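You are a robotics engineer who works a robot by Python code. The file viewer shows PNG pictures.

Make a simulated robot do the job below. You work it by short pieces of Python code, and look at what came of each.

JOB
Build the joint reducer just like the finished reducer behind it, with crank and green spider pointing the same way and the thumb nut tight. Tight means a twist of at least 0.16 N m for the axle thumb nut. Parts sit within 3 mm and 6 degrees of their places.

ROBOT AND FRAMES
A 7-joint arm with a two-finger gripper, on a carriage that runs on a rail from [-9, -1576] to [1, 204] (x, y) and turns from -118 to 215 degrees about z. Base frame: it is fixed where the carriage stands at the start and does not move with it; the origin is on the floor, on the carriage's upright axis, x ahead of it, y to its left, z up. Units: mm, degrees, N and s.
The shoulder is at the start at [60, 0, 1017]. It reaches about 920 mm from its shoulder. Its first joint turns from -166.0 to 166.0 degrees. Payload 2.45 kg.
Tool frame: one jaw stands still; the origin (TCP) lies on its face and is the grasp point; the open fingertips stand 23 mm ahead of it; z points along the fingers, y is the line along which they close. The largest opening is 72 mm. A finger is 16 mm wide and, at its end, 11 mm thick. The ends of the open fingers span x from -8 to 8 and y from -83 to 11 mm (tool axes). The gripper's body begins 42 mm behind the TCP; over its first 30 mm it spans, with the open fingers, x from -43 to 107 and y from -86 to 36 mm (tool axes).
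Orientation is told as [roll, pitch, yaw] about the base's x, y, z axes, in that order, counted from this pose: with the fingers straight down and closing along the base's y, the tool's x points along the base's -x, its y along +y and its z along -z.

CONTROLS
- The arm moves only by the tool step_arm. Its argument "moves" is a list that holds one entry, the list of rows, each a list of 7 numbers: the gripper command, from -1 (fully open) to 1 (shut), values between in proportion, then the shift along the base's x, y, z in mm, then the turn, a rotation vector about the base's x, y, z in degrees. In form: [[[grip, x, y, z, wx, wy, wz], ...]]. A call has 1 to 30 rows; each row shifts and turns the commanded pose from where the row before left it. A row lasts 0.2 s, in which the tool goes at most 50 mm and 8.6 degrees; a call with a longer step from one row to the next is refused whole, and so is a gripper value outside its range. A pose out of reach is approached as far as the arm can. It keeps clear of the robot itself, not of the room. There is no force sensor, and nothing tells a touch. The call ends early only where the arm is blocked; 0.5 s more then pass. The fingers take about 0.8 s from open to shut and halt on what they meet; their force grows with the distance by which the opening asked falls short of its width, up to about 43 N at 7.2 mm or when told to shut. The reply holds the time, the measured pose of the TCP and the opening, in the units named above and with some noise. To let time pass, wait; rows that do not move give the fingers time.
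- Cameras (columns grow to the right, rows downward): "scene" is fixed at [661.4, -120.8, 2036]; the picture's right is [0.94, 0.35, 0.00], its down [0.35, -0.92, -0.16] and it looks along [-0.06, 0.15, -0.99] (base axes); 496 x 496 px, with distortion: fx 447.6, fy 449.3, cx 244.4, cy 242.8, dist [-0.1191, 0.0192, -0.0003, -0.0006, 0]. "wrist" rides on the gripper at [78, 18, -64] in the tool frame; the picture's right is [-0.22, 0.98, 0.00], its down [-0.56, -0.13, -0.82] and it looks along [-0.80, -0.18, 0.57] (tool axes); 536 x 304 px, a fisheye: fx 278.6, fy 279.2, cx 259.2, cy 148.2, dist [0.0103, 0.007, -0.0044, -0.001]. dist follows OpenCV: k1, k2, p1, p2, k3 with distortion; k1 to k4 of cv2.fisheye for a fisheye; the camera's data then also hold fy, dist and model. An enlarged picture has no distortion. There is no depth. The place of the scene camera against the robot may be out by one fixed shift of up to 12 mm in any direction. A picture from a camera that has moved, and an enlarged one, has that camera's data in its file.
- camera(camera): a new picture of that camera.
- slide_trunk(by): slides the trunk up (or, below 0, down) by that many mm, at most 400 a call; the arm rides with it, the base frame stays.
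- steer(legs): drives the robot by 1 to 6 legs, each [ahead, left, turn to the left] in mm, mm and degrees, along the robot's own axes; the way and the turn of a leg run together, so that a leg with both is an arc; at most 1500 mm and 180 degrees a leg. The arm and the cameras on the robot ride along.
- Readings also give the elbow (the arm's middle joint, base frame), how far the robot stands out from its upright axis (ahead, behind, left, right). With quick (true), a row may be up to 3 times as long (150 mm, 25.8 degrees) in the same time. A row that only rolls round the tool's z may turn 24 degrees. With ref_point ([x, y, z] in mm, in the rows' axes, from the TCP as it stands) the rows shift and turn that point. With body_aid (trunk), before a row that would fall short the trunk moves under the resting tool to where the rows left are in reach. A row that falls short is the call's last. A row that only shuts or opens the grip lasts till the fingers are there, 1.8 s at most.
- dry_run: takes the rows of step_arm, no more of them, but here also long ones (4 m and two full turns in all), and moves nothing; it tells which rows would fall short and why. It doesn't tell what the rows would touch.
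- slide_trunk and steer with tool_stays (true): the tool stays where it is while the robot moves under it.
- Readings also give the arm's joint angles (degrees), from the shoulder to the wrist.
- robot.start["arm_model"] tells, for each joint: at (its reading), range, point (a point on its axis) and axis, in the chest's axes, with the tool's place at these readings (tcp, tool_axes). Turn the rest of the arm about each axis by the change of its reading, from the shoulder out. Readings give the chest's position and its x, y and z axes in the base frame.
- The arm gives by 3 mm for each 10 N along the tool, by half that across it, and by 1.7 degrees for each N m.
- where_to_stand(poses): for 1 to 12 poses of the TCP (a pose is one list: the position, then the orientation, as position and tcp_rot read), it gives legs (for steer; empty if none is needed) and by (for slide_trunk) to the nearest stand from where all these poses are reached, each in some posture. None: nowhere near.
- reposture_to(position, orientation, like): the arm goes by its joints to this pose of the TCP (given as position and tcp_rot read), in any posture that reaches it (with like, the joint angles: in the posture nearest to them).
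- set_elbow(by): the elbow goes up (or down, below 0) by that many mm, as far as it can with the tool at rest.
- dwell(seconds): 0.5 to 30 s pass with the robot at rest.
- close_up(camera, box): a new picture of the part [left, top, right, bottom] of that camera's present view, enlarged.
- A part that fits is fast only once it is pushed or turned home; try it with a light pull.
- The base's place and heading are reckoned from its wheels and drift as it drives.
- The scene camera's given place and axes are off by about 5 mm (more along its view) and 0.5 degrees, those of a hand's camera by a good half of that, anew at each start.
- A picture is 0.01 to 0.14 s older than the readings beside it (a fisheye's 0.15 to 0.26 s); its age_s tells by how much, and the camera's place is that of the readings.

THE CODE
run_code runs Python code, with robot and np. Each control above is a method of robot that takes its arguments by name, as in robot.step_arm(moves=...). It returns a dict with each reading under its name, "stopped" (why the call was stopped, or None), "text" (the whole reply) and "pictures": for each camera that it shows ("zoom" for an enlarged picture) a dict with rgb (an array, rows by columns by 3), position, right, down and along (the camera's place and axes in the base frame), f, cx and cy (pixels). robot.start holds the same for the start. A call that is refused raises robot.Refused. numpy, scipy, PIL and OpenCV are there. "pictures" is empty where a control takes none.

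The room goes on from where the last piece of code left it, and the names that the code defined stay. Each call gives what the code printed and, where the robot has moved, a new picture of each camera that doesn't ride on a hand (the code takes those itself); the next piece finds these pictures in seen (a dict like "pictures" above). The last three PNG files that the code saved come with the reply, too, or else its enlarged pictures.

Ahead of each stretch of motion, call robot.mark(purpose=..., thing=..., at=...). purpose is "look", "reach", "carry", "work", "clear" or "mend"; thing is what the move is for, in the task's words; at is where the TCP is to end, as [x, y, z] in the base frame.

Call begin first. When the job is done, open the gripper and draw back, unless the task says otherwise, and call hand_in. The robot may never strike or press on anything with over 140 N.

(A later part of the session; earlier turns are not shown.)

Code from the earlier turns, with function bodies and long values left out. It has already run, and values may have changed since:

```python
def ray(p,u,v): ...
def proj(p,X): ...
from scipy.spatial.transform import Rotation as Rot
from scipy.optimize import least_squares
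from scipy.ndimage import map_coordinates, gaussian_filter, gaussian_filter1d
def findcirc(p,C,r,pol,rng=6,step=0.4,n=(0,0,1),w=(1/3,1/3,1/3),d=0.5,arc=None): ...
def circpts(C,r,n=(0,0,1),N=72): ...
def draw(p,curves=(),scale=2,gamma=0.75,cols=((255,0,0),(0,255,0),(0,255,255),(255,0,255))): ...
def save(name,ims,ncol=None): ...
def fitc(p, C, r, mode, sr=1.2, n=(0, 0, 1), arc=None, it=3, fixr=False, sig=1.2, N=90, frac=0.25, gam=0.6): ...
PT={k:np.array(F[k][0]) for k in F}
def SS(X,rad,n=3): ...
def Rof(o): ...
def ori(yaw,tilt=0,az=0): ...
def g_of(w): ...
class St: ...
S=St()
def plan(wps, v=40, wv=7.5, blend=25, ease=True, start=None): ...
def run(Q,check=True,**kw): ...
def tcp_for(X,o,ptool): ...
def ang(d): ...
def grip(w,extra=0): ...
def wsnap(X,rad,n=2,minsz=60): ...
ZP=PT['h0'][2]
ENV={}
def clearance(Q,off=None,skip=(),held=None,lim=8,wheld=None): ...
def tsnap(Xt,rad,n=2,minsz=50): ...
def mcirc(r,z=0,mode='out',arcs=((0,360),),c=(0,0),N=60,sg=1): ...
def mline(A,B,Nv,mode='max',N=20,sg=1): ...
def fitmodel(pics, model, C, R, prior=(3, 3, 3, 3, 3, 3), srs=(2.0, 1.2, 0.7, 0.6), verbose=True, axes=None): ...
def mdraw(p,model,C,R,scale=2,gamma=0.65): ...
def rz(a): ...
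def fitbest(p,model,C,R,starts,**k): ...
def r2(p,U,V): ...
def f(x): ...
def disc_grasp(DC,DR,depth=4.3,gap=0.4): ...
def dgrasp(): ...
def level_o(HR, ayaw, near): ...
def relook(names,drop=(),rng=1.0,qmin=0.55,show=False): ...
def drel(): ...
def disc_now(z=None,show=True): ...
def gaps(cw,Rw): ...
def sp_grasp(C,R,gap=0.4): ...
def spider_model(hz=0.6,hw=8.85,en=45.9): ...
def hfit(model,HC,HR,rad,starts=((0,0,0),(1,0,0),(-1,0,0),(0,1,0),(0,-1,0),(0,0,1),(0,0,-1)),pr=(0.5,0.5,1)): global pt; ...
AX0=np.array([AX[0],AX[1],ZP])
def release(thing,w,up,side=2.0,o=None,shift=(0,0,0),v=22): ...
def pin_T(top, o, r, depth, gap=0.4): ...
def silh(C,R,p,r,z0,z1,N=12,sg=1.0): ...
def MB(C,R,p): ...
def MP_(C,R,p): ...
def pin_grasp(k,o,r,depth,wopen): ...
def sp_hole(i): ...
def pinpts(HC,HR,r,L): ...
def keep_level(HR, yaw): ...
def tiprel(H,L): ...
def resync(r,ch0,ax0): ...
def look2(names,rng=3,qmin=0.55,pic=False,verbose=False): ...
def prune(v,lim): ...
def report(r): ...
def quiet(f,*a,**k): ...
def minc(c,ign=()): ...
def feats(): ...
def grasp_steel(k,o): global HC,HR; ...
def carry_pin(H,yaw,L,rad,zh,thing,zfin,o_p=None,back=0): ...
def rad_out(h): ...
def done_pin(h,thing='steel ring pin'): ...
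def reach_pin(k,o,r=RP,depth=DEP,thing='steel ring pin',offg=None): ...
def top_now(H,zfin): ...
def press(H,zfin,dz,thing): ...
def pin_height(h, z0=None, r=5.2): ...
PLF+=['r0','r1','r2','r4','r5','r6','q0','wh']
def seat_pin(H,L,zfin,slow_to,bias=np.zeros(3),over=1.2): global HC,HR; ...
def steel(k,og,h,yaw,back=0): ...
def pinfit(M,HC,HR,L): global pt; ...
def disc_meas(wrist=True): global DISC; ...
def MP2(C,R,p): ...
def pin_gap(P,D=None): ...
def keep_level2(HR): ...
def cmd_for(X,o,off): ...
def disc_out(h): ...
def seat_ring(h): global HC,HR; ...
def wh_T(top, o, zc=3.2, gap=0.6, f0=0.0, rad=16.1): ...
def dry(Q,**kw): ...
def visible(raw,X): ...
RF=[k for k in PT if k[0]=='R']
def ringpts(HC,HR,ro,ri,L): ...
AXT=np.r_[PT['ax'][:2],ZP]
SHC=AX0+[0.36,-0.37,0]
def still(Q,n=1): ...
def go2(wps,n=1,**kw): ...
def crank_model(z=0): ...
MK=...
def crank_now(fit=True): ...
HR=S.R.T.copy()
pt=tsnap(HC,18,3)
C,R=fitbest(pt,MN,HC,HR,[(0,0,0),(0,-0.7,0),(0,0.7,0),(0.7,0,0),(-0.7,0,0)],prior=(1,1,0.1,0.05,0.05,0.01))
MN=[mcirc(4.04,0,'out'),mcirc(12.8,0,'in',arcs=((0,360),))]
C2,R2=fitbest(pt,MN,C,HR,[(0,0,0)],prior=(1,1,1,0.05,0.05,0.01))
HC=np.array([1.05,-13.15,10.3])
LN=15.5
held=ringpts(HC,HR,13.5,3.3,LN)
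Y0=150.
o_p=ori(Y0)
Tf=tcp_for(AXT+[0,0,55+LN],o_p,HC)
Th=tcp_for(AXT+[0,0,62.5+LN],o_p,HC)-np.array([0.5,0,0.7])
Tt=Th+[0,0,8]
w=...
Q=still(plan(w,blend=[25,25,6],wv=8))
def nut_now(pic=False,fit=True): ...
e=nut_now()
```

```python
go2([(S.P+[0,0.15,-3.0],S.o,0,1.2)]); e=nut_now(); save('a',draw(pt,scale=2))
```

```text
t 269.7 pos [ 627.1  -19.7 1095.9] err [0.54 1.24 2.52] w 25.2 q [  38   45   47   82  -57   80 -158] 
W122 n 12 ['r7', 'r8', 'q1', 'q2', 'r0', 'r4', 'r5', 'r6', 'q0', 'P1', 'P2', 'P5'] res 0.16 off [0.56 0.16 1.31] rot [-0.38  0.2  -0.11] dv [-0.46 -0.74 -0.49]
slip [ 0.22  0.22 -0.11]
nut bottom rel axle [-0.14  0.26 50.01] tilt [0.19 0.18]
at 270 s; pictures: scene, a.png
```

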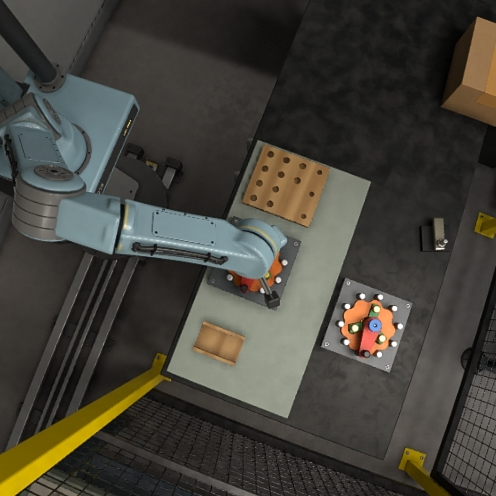

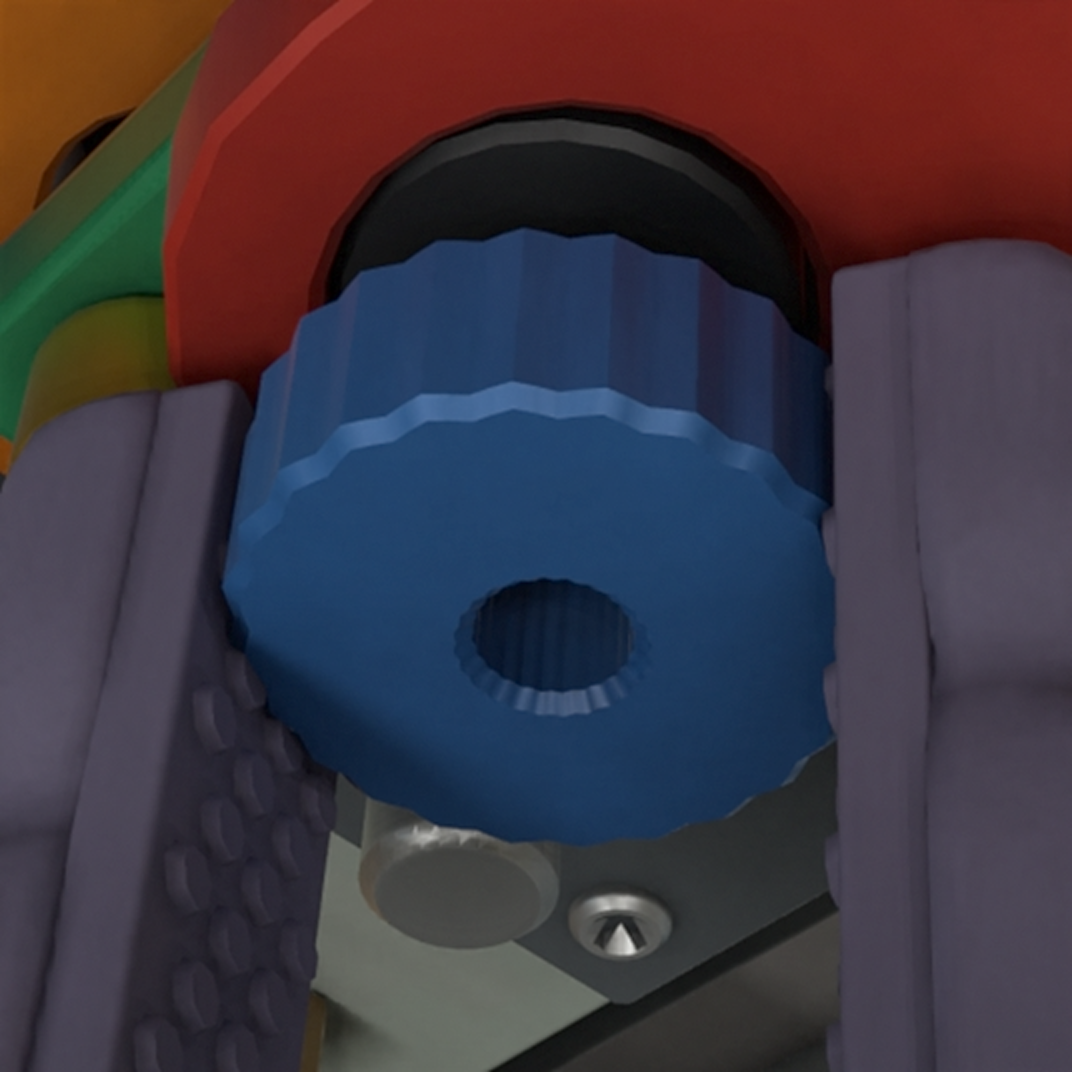

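```python
def roll_rows(deg,w,step=22):
    n=int(np.ceil(abs(deg)/step+1)); wt=np.ones(n); wt[0]=wt[-1]=0.5
    return [[g_of(w),0,0,0,0,0,round(float(deg*x/wt.sum()),4)] for x in wt]
def roll(deg,piv,w,step=22,pre=(),post=(),dryrun=False):
    # piv: the nut's axis in the tool frame; pre/post: rows (opening, shift) before and after the turn
    ref=Rof(S.o)@np.r_[piv[:2],0]
    rows=[[g_of(a)]+[float(x) for x in d]+[0,0,0] for a,d in pre]+roll_rows(deg,w,step)+[[g_of(a)]+[float(x) for x in d]+[0,0,0] for a,d in post]
    t=robot.dry_run(moves=[rows],ref_point=[float(x) for x in ref])['text']
    if dryrun or 'every row' not in t: print('DRY',t); return None
    r=robot.step_arm(moves=[rows],ref_point=[float(x) for x in ref])
    S.P=S.P+ref-rz(deg)@ref+sum([np.array(d,float) for a,d in list(pre)+list(post)],np.zeros(3)); S.o=np.r_[S.o[0]+deg,(rz(deg)@np.r_[S.o[1:],0])[:2]]; S.w=post[-1][0] if len(post) else w
    report(r)
    if r['stopped']: print(r['text'])
    return r
print(S.o)
for d in (-300,-315,-330): roll(d,HC,0,dryrun=True)
```

```text
[150.   0.   0.]
DRY every row is in reach
DRY every row is in reach
DRY every row is in reach
at 270 s; pictures: scene
```

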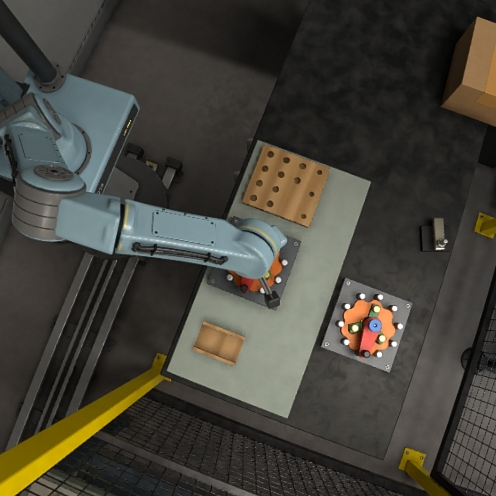

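```python
robot.mark(purpose='work',thing='axle thumb nut',at=[float(x) for x in tcp_for(AXT+[0,0,49+LN],ori(-170),HC)])
PIV=np.array([1.1,-13.1,0])
r=roll(-160,PIV,0,step=16,pre=[(0,(0,0,-0.9))],post=[(0,(0,0,0))])
e=nut_now(True); save('a',draw(pt,scale=2))
```

```text
Traceback (most recent call last):
  File "code150", line 3, in <module>
    r=roll(-160,PIV,0,step=16,pre=[(0,(0,0,-0.9))],post=[(0,(0,0,0))])
  File "code149", line 10, in roll
    r=robot.step_arm(moves=[rows],ref_point=[float(x) for x in ref])
Refused: row 3 steps farther than a row can; nothing moved
at 270 s; pictures: scene
```

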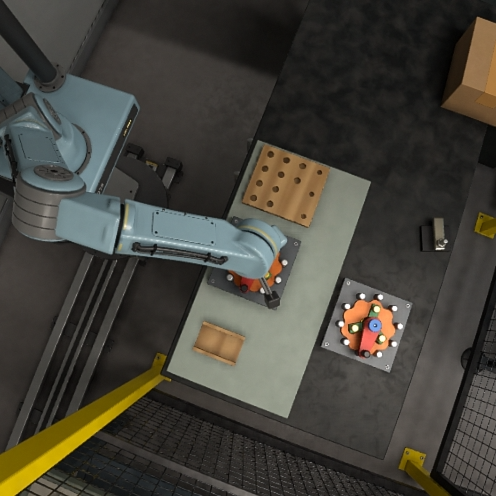

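```python
def arcQ(deg,piv,w,dz=0,step=8.4,start=None,piv1=None,ease=True):
    s0=np.r_[S.P,S.o,S.w] if start is None else start; piv=np.r_[piv[:2],0]; A=s0[:3]+Rof(s0[3:6])@piv
    n=int(np.ceil(abs(deg)/step+(1 if ease else 0))); wt=np.ones(n)
    if ease: wt[0]=wt[-1]=0.5
    t=np.r_[0,np.cumsum(wt)]/wt.sum(); Q=[]
    for x in t:
        o=s0[3:6]+[deg*x,0,0]; Q.append(np.r_[A+[0,0,dz*x]-Rof(o)@piv,o,w])
    Q=np.array(Q); Q[0]=s0; return Q
Q=arcQ(-160,PIV,0,dz=-0.5); Q[1:,2]-=0.8
r=run(still(Q))
e=nut_now(True); save('a',draw(pt,scale=2))
```

```text
t 274.4 pos [ 638.1    3.6 1094.5] err [0.68 1.03 2.42] w 25.2 q [ 19  39  17  81 -32  72 -10] 
W123 n 10 ['s2', 't0', 't1', 'q1', 'q2', 'P0', 'P1', 'P2', 'P6', 'P9'] res 0.14 off [ 0.47 -0.28  2.29] rot [ 0.26 -0.22  0.14] dv [-0.26  0.33 -1.23]
slip [0.02 0.17 0.08]
nut bottom rel axle [ 0.05 -0.1  49.72] tilt [-0.28 -0.07]
at 274 s; pictures: scene, w.png, a.png
```

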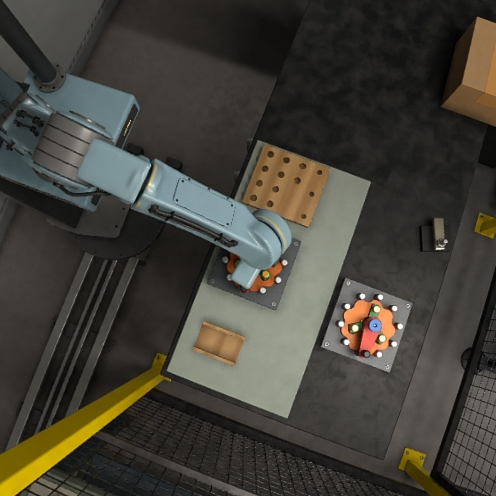

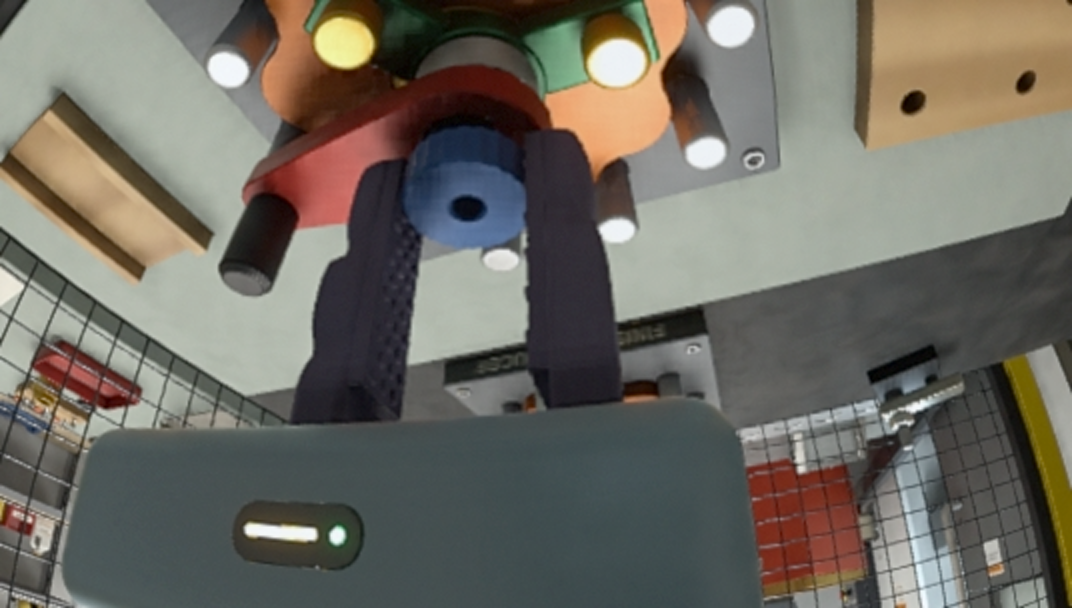

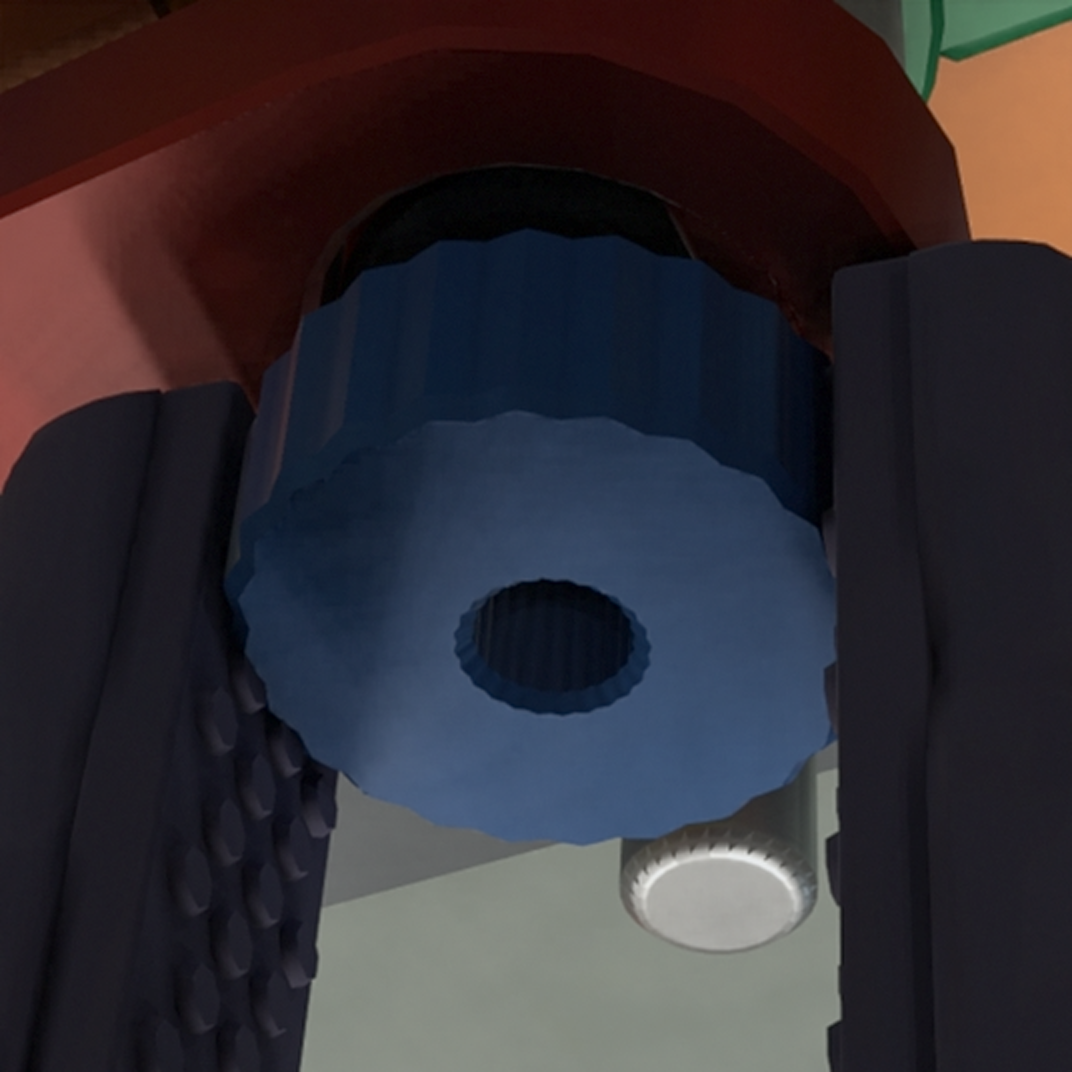

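```python
Q=arcQ(-168,PIV,0,dz=-0.4)
r=run(still(Q))
e=nut_now(True); save('a',draw(pt,scale=2))
def crank_dir(z=46.3):
    X=AX0+[0,-62.1,z+25.75]; p=SS(X,16,3); C=findcirc(p,X,5.5,-1,rng=6); C,rr,e_,q=fitc(p,C,5.5,'max',sr=0.7,sig=1.0); print('knob',C-AX0,'dir %.2f r %.2f q %.2f'%(ang(C-AX0),rr,q)); return q
crank_dir()
```

```text
t 278.9 pos [ 632.7  -23.  1094.4] err [-0.72  0.27  2.72] w 25.2 q [ -3  41 -25  80  -3  74 134] 
W124 n 6 ['r7', 'r8', 'r0', 'r4', 'r5', 'P1'] res 0.09 off [0.5  0.35 1.77] rot [-0.21  0.24  0.62] dv [-2.06 -1.06 -1.82]
slip [ 0.12  0.25 -0.07]
nut bottom rel axle [-0.44  0.53 48.82] tilt [0.33 0.04]
knob [  0.04 -65.89  72.05] dir -89.97 r 5.52 q 1.00
at 279 s; pictures: scene, w.png, a.png
```

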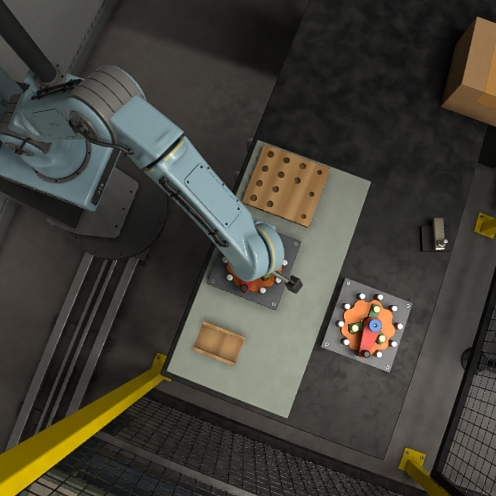

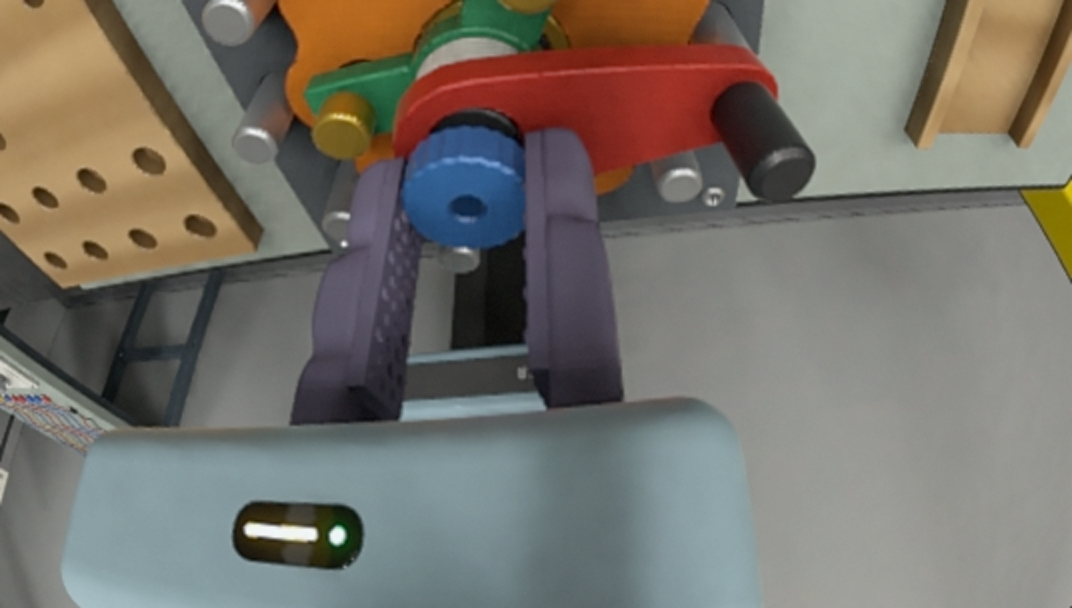

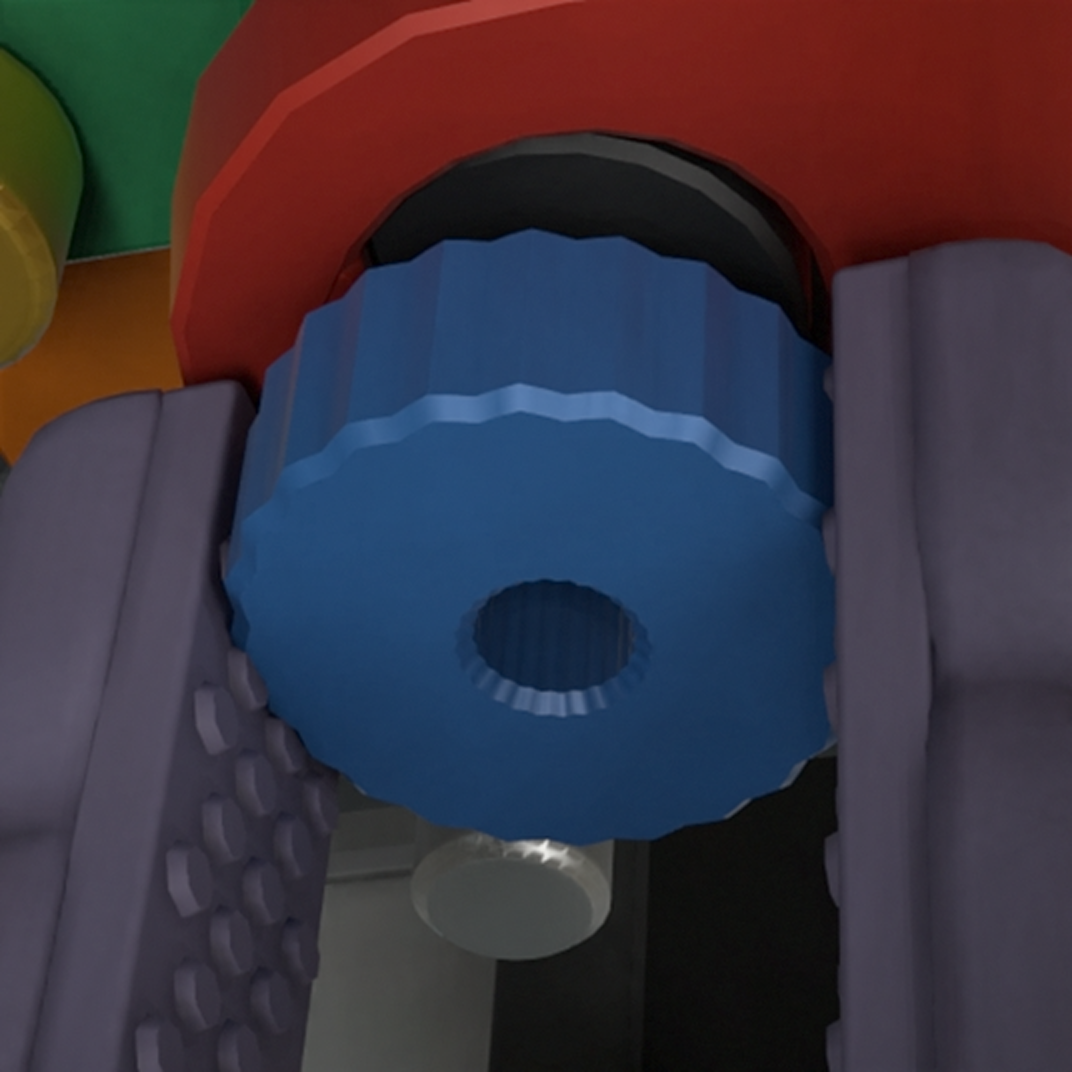

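```python
def tri(rays):
    A=np.zeros((3,3)); b=np.zeros(3)
    for o_,d_ in rays:
        d_=d_/np.linalg.norm(d_); M=np.eye(3)-np.outer(d_,d_); A+=M; b+=M@o_
    return np.linalg.solve(A,b)
X=AX0+[0,-65.9,68]
ps=SS(X,16,3); C=findcirc(ps,X,5.5,-1,rng=3); Cs,rr,e_,q=fitc(ps,C,5.5,'max',sr=0.7,sig=1.0)
pw=wsnap(X,20,3); C=findcirc(pw,X,5.5,-1,rng=6); Cw,rr2,e_,q2=fitc(pw,C,5.5,'max',sr=0.7,sig=1.0); print(rr,q,rr2,q2)
K=tri([ray(ps,*proj(ps,Cs)),ray(pw,*proj(pw,Cw))]); print('knob top',K-AX0)
pk=wsnap(AX0+[0,-28,46],52,3)
MKK=MK+[mcirc(5.5,25.75,'max',c=(-62.1,0)),mline([-36,13.65,0],[-56,11.25,0],[0.12,0.99,0],'in'),mline([-36,-13.65,0],[-56,-11.25,0],[0.12,-0.99,0],'in')]
save('a',mdraw(pk,MKK,SHC+[0,0,46.3],rz(90),scale=2)); save('b',draw(pw,[circpts(Cw,rr2)],scale=1))
```

```text
5.548540399266763 1.0 5.944941306921657 0.5555555555555556
knob top [ -0.13 -65.57  63.16]
at 279 s; pictures: a.png, b.png
```

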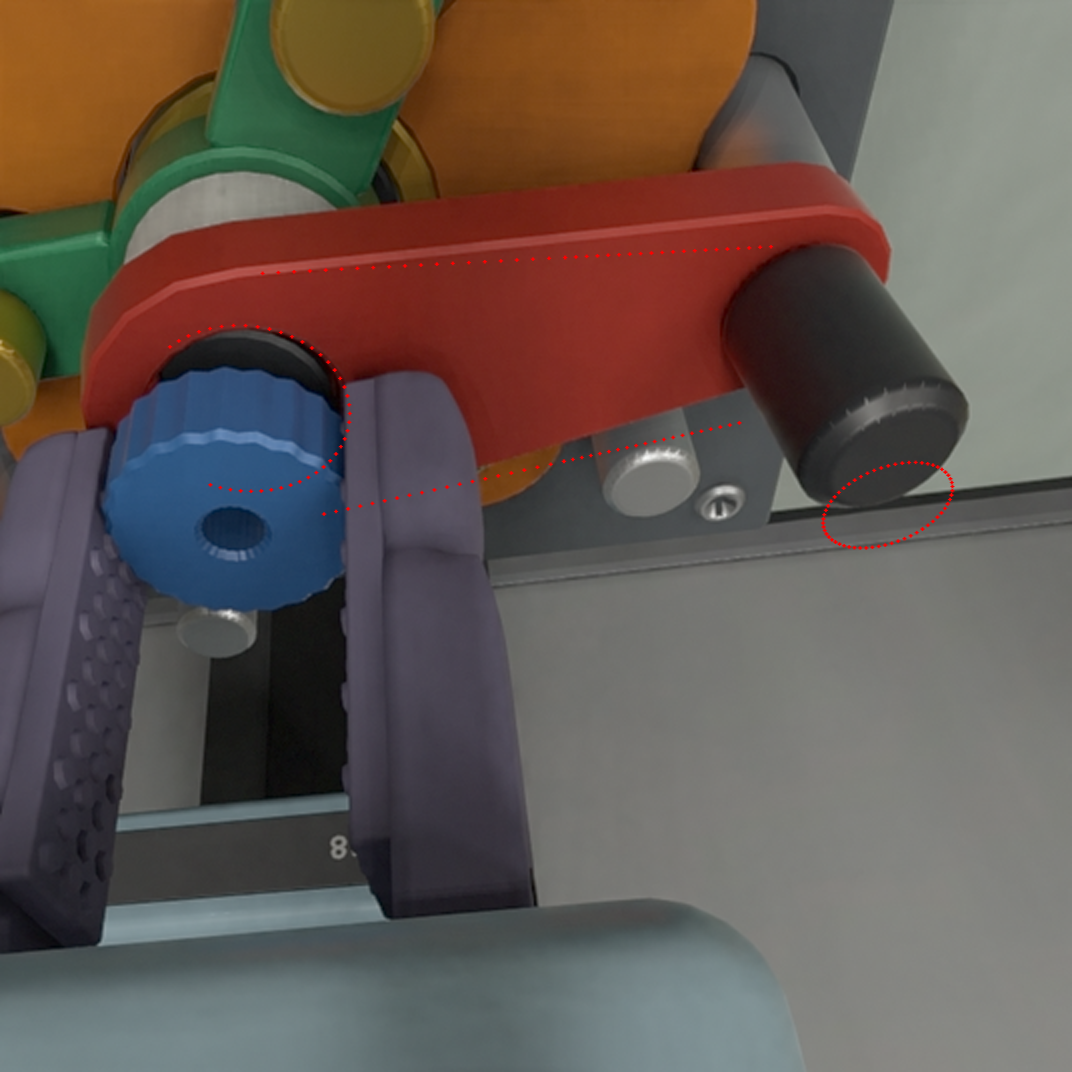

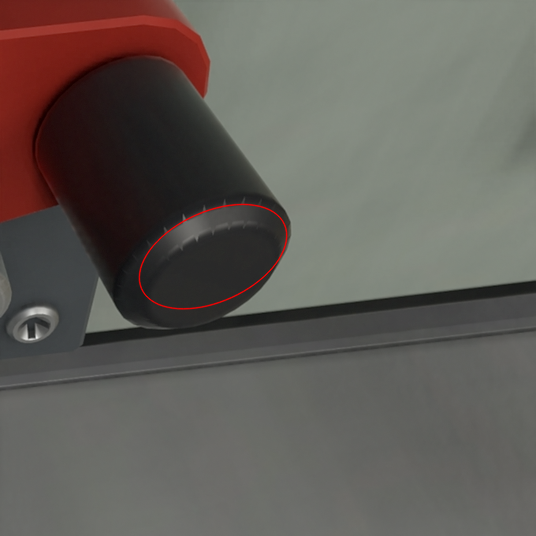

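```python
MKS=[mline([-14,16.3,0],[-56,11.25,0],[0.12,0.99,0],'in',N=30),mline([-14,-16.3,0],[-56,-11.25,0],[0.12,-0.99,0],'in',N=30),mcirc(5.5,25.75,'max',c=(-62.1,0)),mcirc(11.95,0,'max',arcs=((0,360),))]
def crank_fit(pics,verbose=True):
    best=None
    for tl in (0,1.5,3,4.5,6,7.5):
        R=rz(90)@Rot.from_euler('y',-tl,degrees=True).as_matrix(); C=SHC+[0,0,46.3]+np.array([0,-10*np.radians(tl)*0.5,16*np.radians(tl)])
        c,r=fitmodel(pics,MKS,C,R,prior=(0.7,0.7,0.7,1.5,2,2),verbose=False,srs=(1.5,1.0,0.7,0.6))
        if best is None or fitmodel.q>best[0]: best=(fitmodel.q,c,r)
    q,c,r=best; print('crank hole',c-AX0,'dir %.2f droop %.2f roll %.2f q %.2f'%(ang(r[:,0]),np.degrees(np.arcsin(r[2,0])),np.degrees(np.arcsin(r[2,1])),q),'knob',c+r@[-62.1,0,25.75]-AX0); return c,r
c,r=crank_fit([pk,ps]); save('a',mdraw(pk,MKS,c,r,scale=2))
```

```text
crank hole [ 0.63 -0.46 48.02] dir 89.06 droop 7.81 roll 0.60 q 0.39 knob [ -0.16 -65.48  65.09]
at 279 s; pictures: a.png
```

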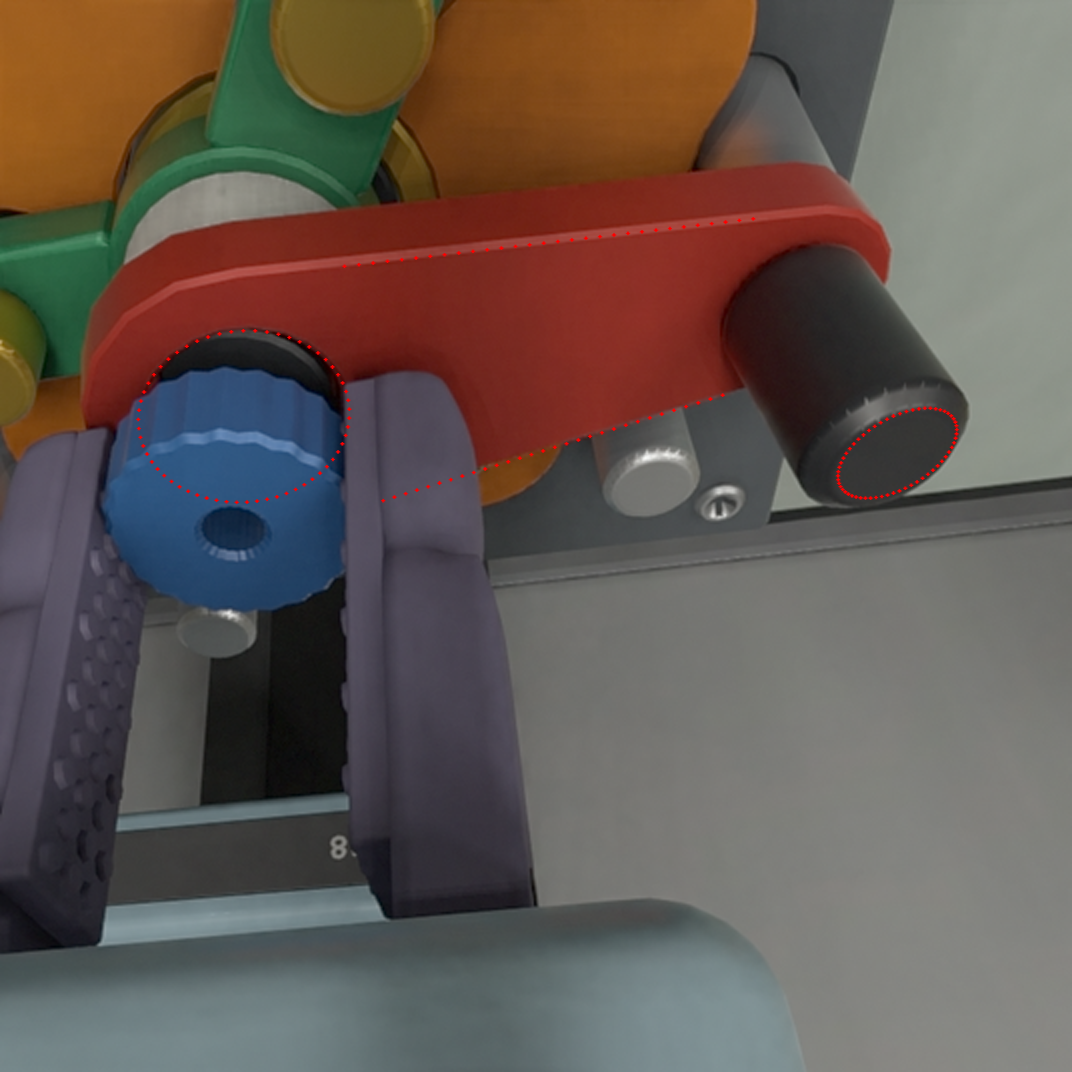

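```python
def ridge(pt,C):
    # phase of the 24 ridges in the tool frame, from the far outline of the top face
    th=np.radians(np.linspace(-55,55,221)); ctr=np.arctan2(C[1]-18,C[0]-78); U=np.c_[np.cos(th+ctr),np.sin(th+ctr),0*th]
    s=np.linspace(11.5,14.8,67); uv=proj(pt,C+U[:,None,:]*s[None,:,None]); A=np.maximum(pt['avg'],1); bl=gaussian_filter((A[...,2]-A[...,0])/A.sum(-1),1.0)
    I=map_coordinates(bl,[uv[...,1],uv[...,0]],order=1); D=-np.gradient(gaussian_filter1d(I,1.5,axis=1),axis=1); j=D[:,2:-2].argmax(1)+2; i=np.arange(len(th))
    d0,d1,d2=D[i,j-1],D[i,j],D[i,j+1]; rr=s[j]+np.clip(0.5*(d0-d2)/np.minimum(d0-2*d1+d2,-1e-9),-1,1)*(s[1]-s[0]); a=th+ctr
    M=np.c_[np.ones_like(a),np.cos(a),np.sin(a),np.cos(24*a),np.sin(24*a)]; o=least_squares(lambda x:M@x-rr,[13,0,0,0,0],loss='soft_l1',f_scale=0.08)
    ph=np.degrees(np.arctan2(o.x[4],o.x[3]))/24%15; print('ridge phase %.2f amp %.2f'%(ph,np.hypot(*o.x[3:]))); return ph
def nut_fit():
    # the nut on its axle: its height from the ray through its bore
    global pt
    look2(feats()+RF); best=None
    pw=wsnap(AXT+[0,0,NZ+LN-4],21,3)
    for dz in (0,-0.8,0.8):
        C,rr,e_,q=fitc(pw,AXT+[0,0,NZ+LN+dz],4.03,'out',sr=0.7,sig=1.0)
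        if best is None or q>best[0]: best=(q,C,rr)
    q,C,rr=best; o_,d_=ray(pw,*proj(pw,C)); t=(AXT[:2]-o_[:2])@d_[:2]/(d_[:2]@d_[:2]); P=o_+d_*t
    Ct=S.R.T@(P-S.T); print('nut bottom %.2f lateral %.2f r %.2f q %.2f'%(P[2]-ZP-LN,np.linalg.norm(P[:2]-AXT[:2]),rr,q),'in tool',Ct)
    pt=tsnap(Ct+[0,0,4],21,3); ph=ridge(pt,Ct); return P[2]-ZP-LN,Ct,ph
NZ=48.8; z_,Ct,ph=nut_fit()
AXC=S.P+Rof(S.o)@np.r_[PIV[:2],0]; print('commanded axis',AXC-AXT)
def unwind(Y1,up,w=34,gap=3.0):
    ty=Rof(S.o)[:,1]; s=np.r_[S.P,S.o,S.w]; pv=np.array([0.3,-13.3-gap,0]); A=np.r_[AXC[:2],S.P[2]+up]
    P1=A-Rof(S.o)@pv
    Q0=np.array([s,np.r_[S.P+[0,0,min(up,1.0)],S.o,w],np.r_[S.P*0.6+P1*0.4+[0,0,0.3*up],S.o,w],np.r_[P1,S.o,w]])
    Q1=arcQ(Y1-S.o[0],pv,w,start=Q0[-1]); return np.vstack([Q0,Q1[1:]])
Q=unwind(160,3.6); print(len(Q),dry(Q))
```

```text
W125 n 7 ['r7', 'r8', 'r0', 'r4', 'r5', 'P1', 'P2'] res 0.15 off [0.65 0.11 2.34] rot [-0.29  0.25  0.61] dv [-1.91 -1.3  -1.25]
nut bottom 49.49 lateral 0.05 r 4.05 q 0.94 in tool [  1.25 -12.91  10.18]
ridge phase 11.19 amp 0.18
commanded axis [-0.61  0.17 72.9 ]
46 every row is in reach
at 279 s; pictures: scene, 2858_zoom.png, 2859_zoom.png, 2860_zoom.png
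```

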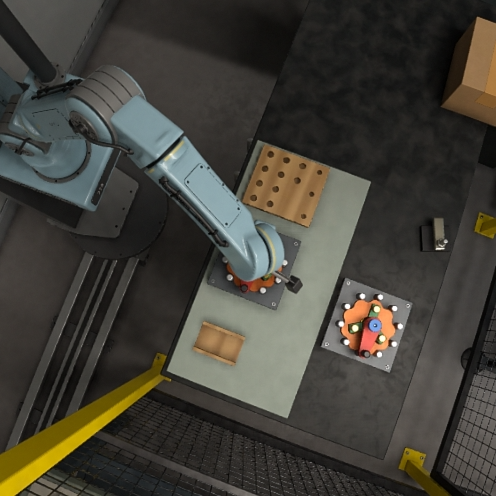

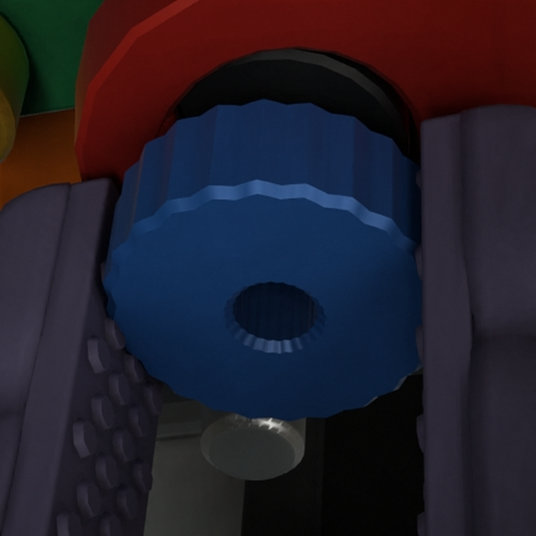

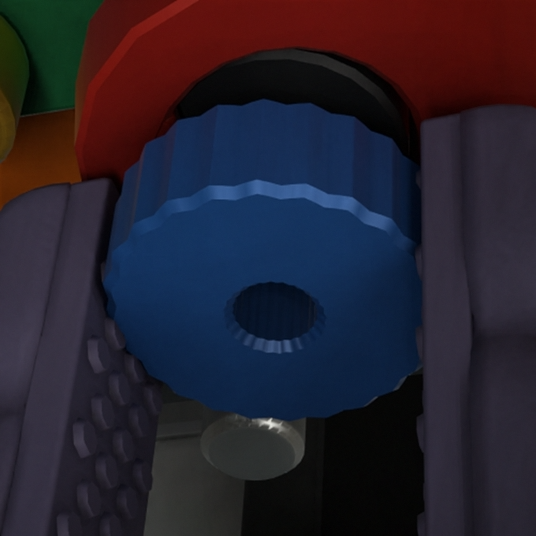

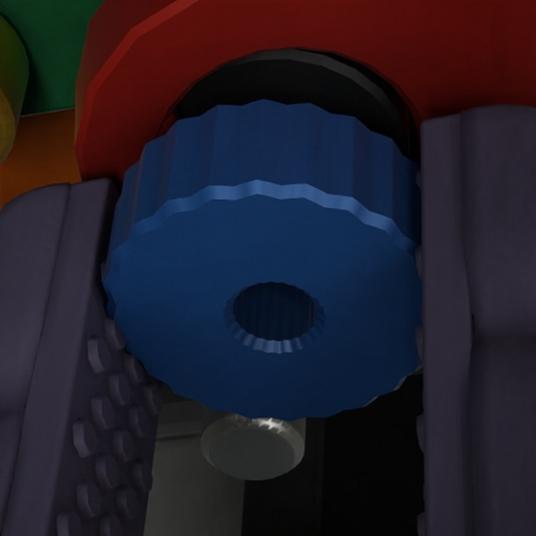

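```python
robot.mark(purpose='work',thing='axle thumb nut',at=[float(x) for x in Q[-1,:3]])
r=run(still(Q))
NZ=49.3; z_,Ct,ph=nut_fit(); print('world phase',(ang(S.R@np.array([np.cos(np.radians(ph)),np.sin(np.radians(ph)),0])))%15)
crank_dir(40)
save('a',draw(pt,scale=2))
```

```text
t 284.2 pos [ 641.6    5.5 1098.5] err [2.42 0.16 3.22] w 34.4 q [ 18  39  15  80 -31  73  -4] 
 t 289.0 pos [ 629.   -23.4 1097.5] err [0.8  1.96 2.22] w 34.4 q [  39   46   48   81  -58   81 -169] 
W126 n 11 ['r7', 'r8', 'q1', 'q2', 'r0', 'r2', 'r4', 'r5', 'r6', 'q0', 'P1'] res 0.15 off [1.21 0.67 1.78] rot [-0.36  0.11 -0.9 ] dv [-0.15 -2.07 -0.54]
nut bottom 49.42 lateral 0.09 r 4.07 q 0.96 in tool [ -0.26 -15.3   13.26]
ridge phase 3.84 amp 0.18
world phase 5.254506655578076
knob [ -0.13 -65.58  65.75] dir -90.11 r 5.56 q 1.00
at 289 s; pictures: scene, a.png
```

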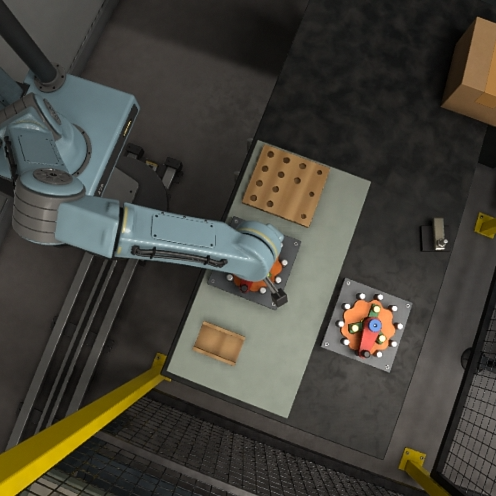

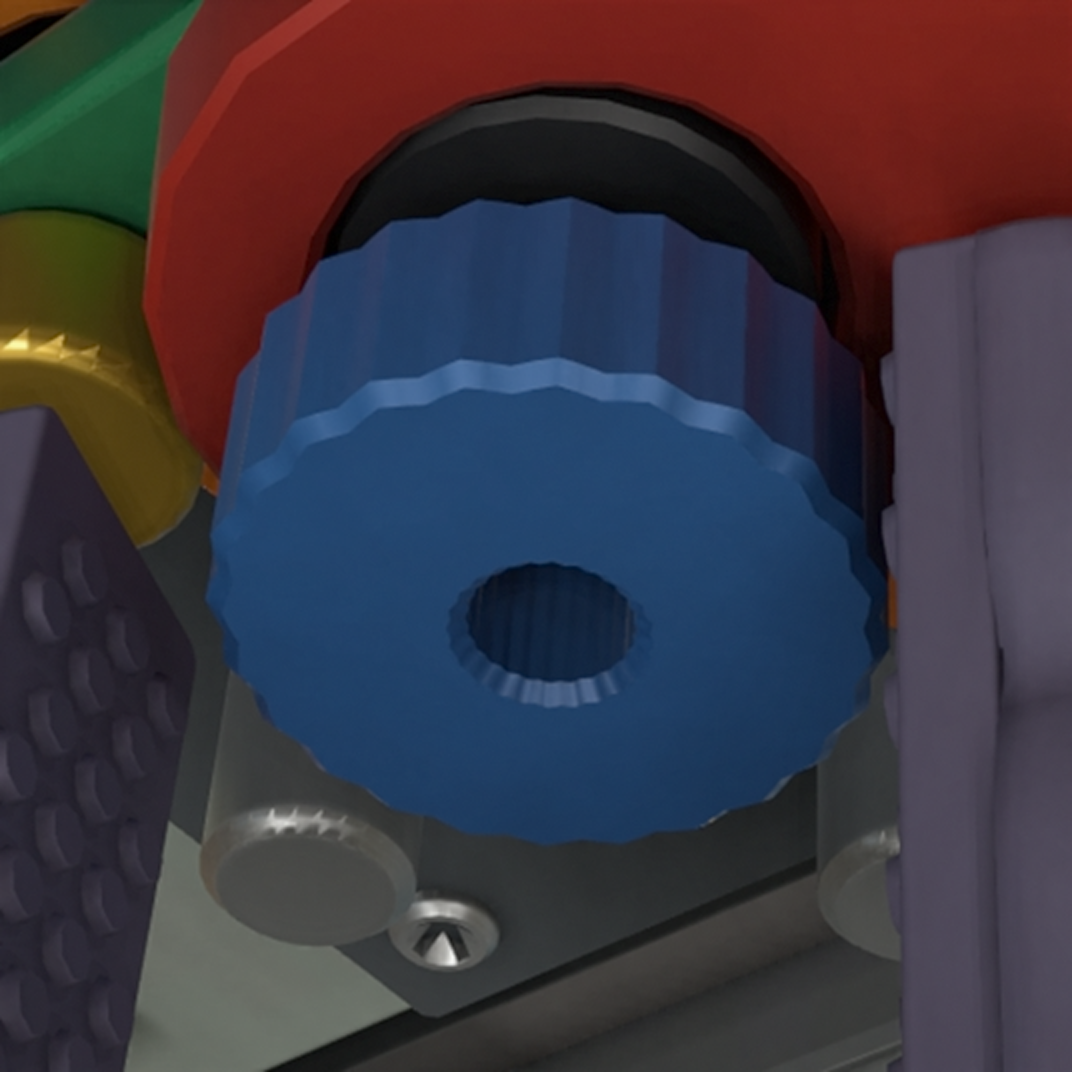

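```python
WG=22.5
def regrip(Ct,dzc=0.0):
    global PIV,AXC
    ty=Rof(S.o)[:,1]; sh=(Ct[1]+13.5)*ty+[0,0,dzc]
    r=robot.step_arm(moves=[[[g_of(30)]+[float(x) for x in sh]+[0,0,0],[g_of(WG),0,0,0,0,0,0]]]); S.P=S.P+sh; S.w=WG; report(r)
    PIV=np.array([Ct[0],-13.45,0]); AXC=S.P+Rof(S.o)@PIV; print('commanded axis',AXC-AXT)
def stroke(deg,dz,tgt=(-0.7,0.0)):
    global AXC
    Q=arcQ(deg,PIV,WG,dz=dz); c=AXT[:2]+tgt-AXC[:2]; t=np.clip(np.arange(len(Q))/12,0,1); Q[:,:2]+=t[:,None]*c; AXC[:2]+=c
    return run(still(Q))
robot.mark(purpose='work',thing='axle thumb nut',at=[float(x) for x in tcp_for(AXT+[0,0,48.4+LN],ori(-195),[0,-13.45,13.3])])
regrip(Ct,-0.3)
z_,Ct,ph=nut_fit()
r=stroke(-352.5,-1.0)
NZ=48.5; z_,Ct,ph=nut_fit(); crank_dir(42)
pk=wsnap(AX0+[0,-28,46],52,3); ps=SS(AX0+[0,-64,68],18,3); c,r=crank_fit([pk,ps]); save('a',mdraw(pk,MKS,c,r,scale=2))
```

```text
t 289.9 pos [ 629.4  -21.6 1098. ] err [0.58 2.06 3.02] w 25.6 q [  38   46   48   81  -58   81 -168] 
commanded axis [-1.49 -0.62 76.2 ]
W127 n 13 ['r7', 'r8', 'q1', 'q2', 'r0', 'r1', 'r2', 'r4', 'r5', 'r6', 'q0', 'P1', 'P5'] res 0.16 off [1.17 1.07 1.49] rot [-0.23  0.09 -0.2 ] dv [-0.62 -0.91 -1.29]
nut bottom 49.20 lateral 0.03 r 4.06 q 0.96 in tool [  0.16 -13.22  12.93]
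ridge phase 4.23 amp 0.17
 t 294.7 pos [ 640.1    1.7 1097.3] err [ 1.67 -0.68  2.83] w 25.6 q [ 18  39  14  80 -30  72  -1] 
 t 299.3 pos [ 631.2  -21.8 1096.9] err [-0.11  1.7   2.92] w 25.6 q [ -6  41 -29  81  -1  75 146] 
W128 n 13 ['s1', 'r7', 'r8', 'q2', 'r0', 'r1', 'r2', 'r4', 'r5', 'r6', 'P1', 'P2', 'P6'] res 0.25 off [0.56 0.57 1.77] rot [-0.44  0.28  0.98] dv [-1.45 -2.35 -0.75]
nut bottom 48.64 lateral 0.02 r 4.06 q 0.97 in tool [  0.27 -13.04  12.72]
ridge phase 1.08 amp 0.17
knob [ -0.07 -65.68  67.75] dir -90.06 r 5.55 q 1.00
crank hole [ 0.77 -0.81 48.57] dir 89.03 droop 7.29 roll 0.68 q 0.41 knob [ -0.02 -65.67  66.23]
at 299 s; pictures: scene, a.png
```

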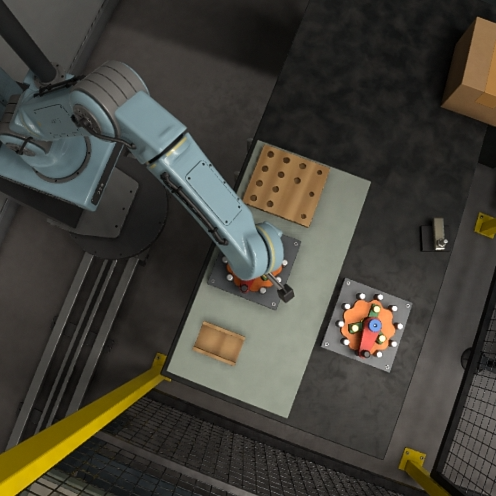

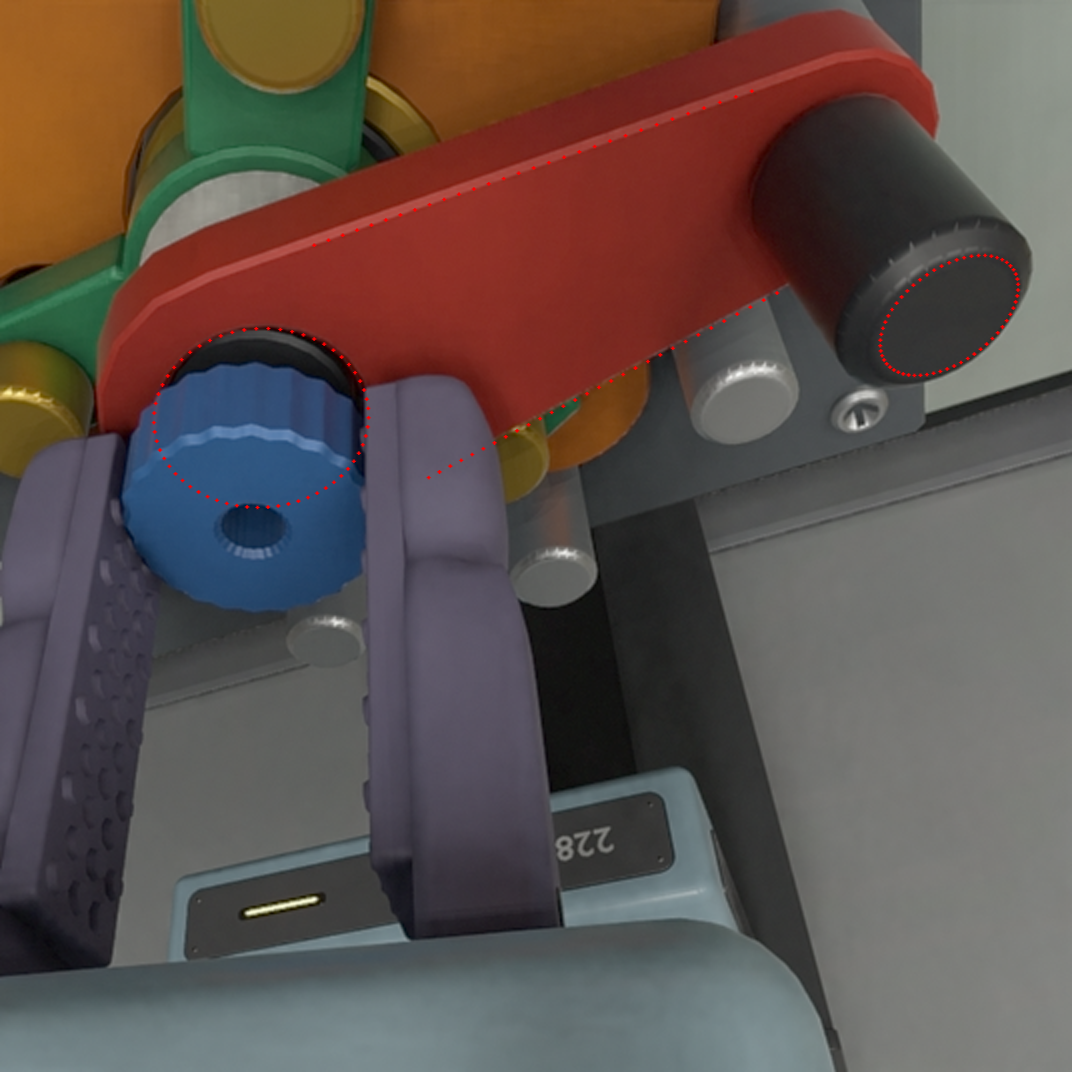

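```python
def wphase(ph): return ang(S.R@np.array([np.cos(np.radians(ph)),np.sin(np.radians(ph)),0]))%15
print('world phase',wphase(ph))
Q=unwind(152,0.8); robot.mark(purpose='work',thing='axle thumb nut',at=[float(x) for x in Q[-1,:3]])
r=run(still(Q))
z_,Ct,ph=nut_fit(); print('world phase',wphase(ph))
regrip(Ct,13.0-Ct[2]-0.3)
z_,Ct,ph=nut_fit(); print('world phase',wphase(ph))
r=stroke(-157.5,-0.4)
z_,Ct,ph=nut_fit(); print('world phase',wphase(ph))
pk=wsnap(AX0+[0,-28,46],52,3); ps=SS(AX0+[0,-64,68],18,3); c,r=crank_fit([pk,ps]); save('a',mdraw(pk,MKS,c,r,scale=2)); crank_dir(42)
```

```text
world phase 2.399841564697999
 t 304.8 pos [ 643.8    6.7 1097.7] err [2.84 2.29 2.92] w 33.7 q [ 16  39  13  79 -30  73   2] 
 t 309.6 pos [ 626.8  -24.3 1099.9] err [0.75 0.27 5.12] w 33.7 q [  38   45   47   82  -57   80 -161] 
W129 n 13 ['r7', 'r8', 'q1', 'q2', 'r1', 'r2', 'r5', 'r6', 'q0', 'P1', 'P3', 'P5', 'P6'] res 0.21 off [ 0.7 -0.9  2.9] rot [-0.36  0.24 -0.74] dv [ 0.61 -0.52 -1.21]
nut bottom 48.30 lateral 0.03 r 4.05 q 0.96 in tool [ -0.32 -17.23  14.97]
ridge phase 14.75 amp 0.19
world phase 1.503847106697414
 t 310.4 pos [ 628.5  -21.6 1097. ] err [ 0.7  -0.33  4.49] w 26.2 q [  38   46   48   82  -58   81 -160] 
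commanded axis [-0.83  1.07 73.73]
W130 n 10 ['r7', 'r8', 'q1', 'q2', 'r0', 'r2', 'r4', 'r5', 'r6', 'P1'] res 0.16 off [ 1.18 -1.38  3.45] rot [-0.31  0.15 -0.29] dv [-1.74 -2.56 -0.3 ]
nut bottom 48.40 lateral 0.16 r 4.06 q 0.98 in tool [ -0.89 -13.48  13.19]
ridge phase 0.07 amp 0.19
world phase 1.6418617715731934
 t 314.8 pos [ 636.5    3.5 1095.7] err [1.56 0.4  3.59] w 26.2 q [ 20  39  19  81 -33  72 -13] 
W131 n 9 ['s2', 't0', 't1', 'q1', 'q2', 'P1', 'P2', 'P6', 'P9'] res 0.11 off [-0.2  -0.1   2.93] rot [ 0.38 -0.3   1.21] dv [-1.87  0.17 -0.58]
nut bottom 47.70 lateral 0.03 r 4.02 q 1.00 in tool [ -0.87 -13.36  12.97]
ridge phase 14.97 amp 0.18
world phase 10.740242013815106
crank hole [-0.54 -0.78 48.28] dir 89.72 droop 7.60 roll 1.75 q 0.38 knob [ -0.06 -65.74  65.58]
knob [ -4.25 -56.93  67.75] dir -94.27 r 5.37 q 0.37
at 315 s; pictures: scene, a.png
```

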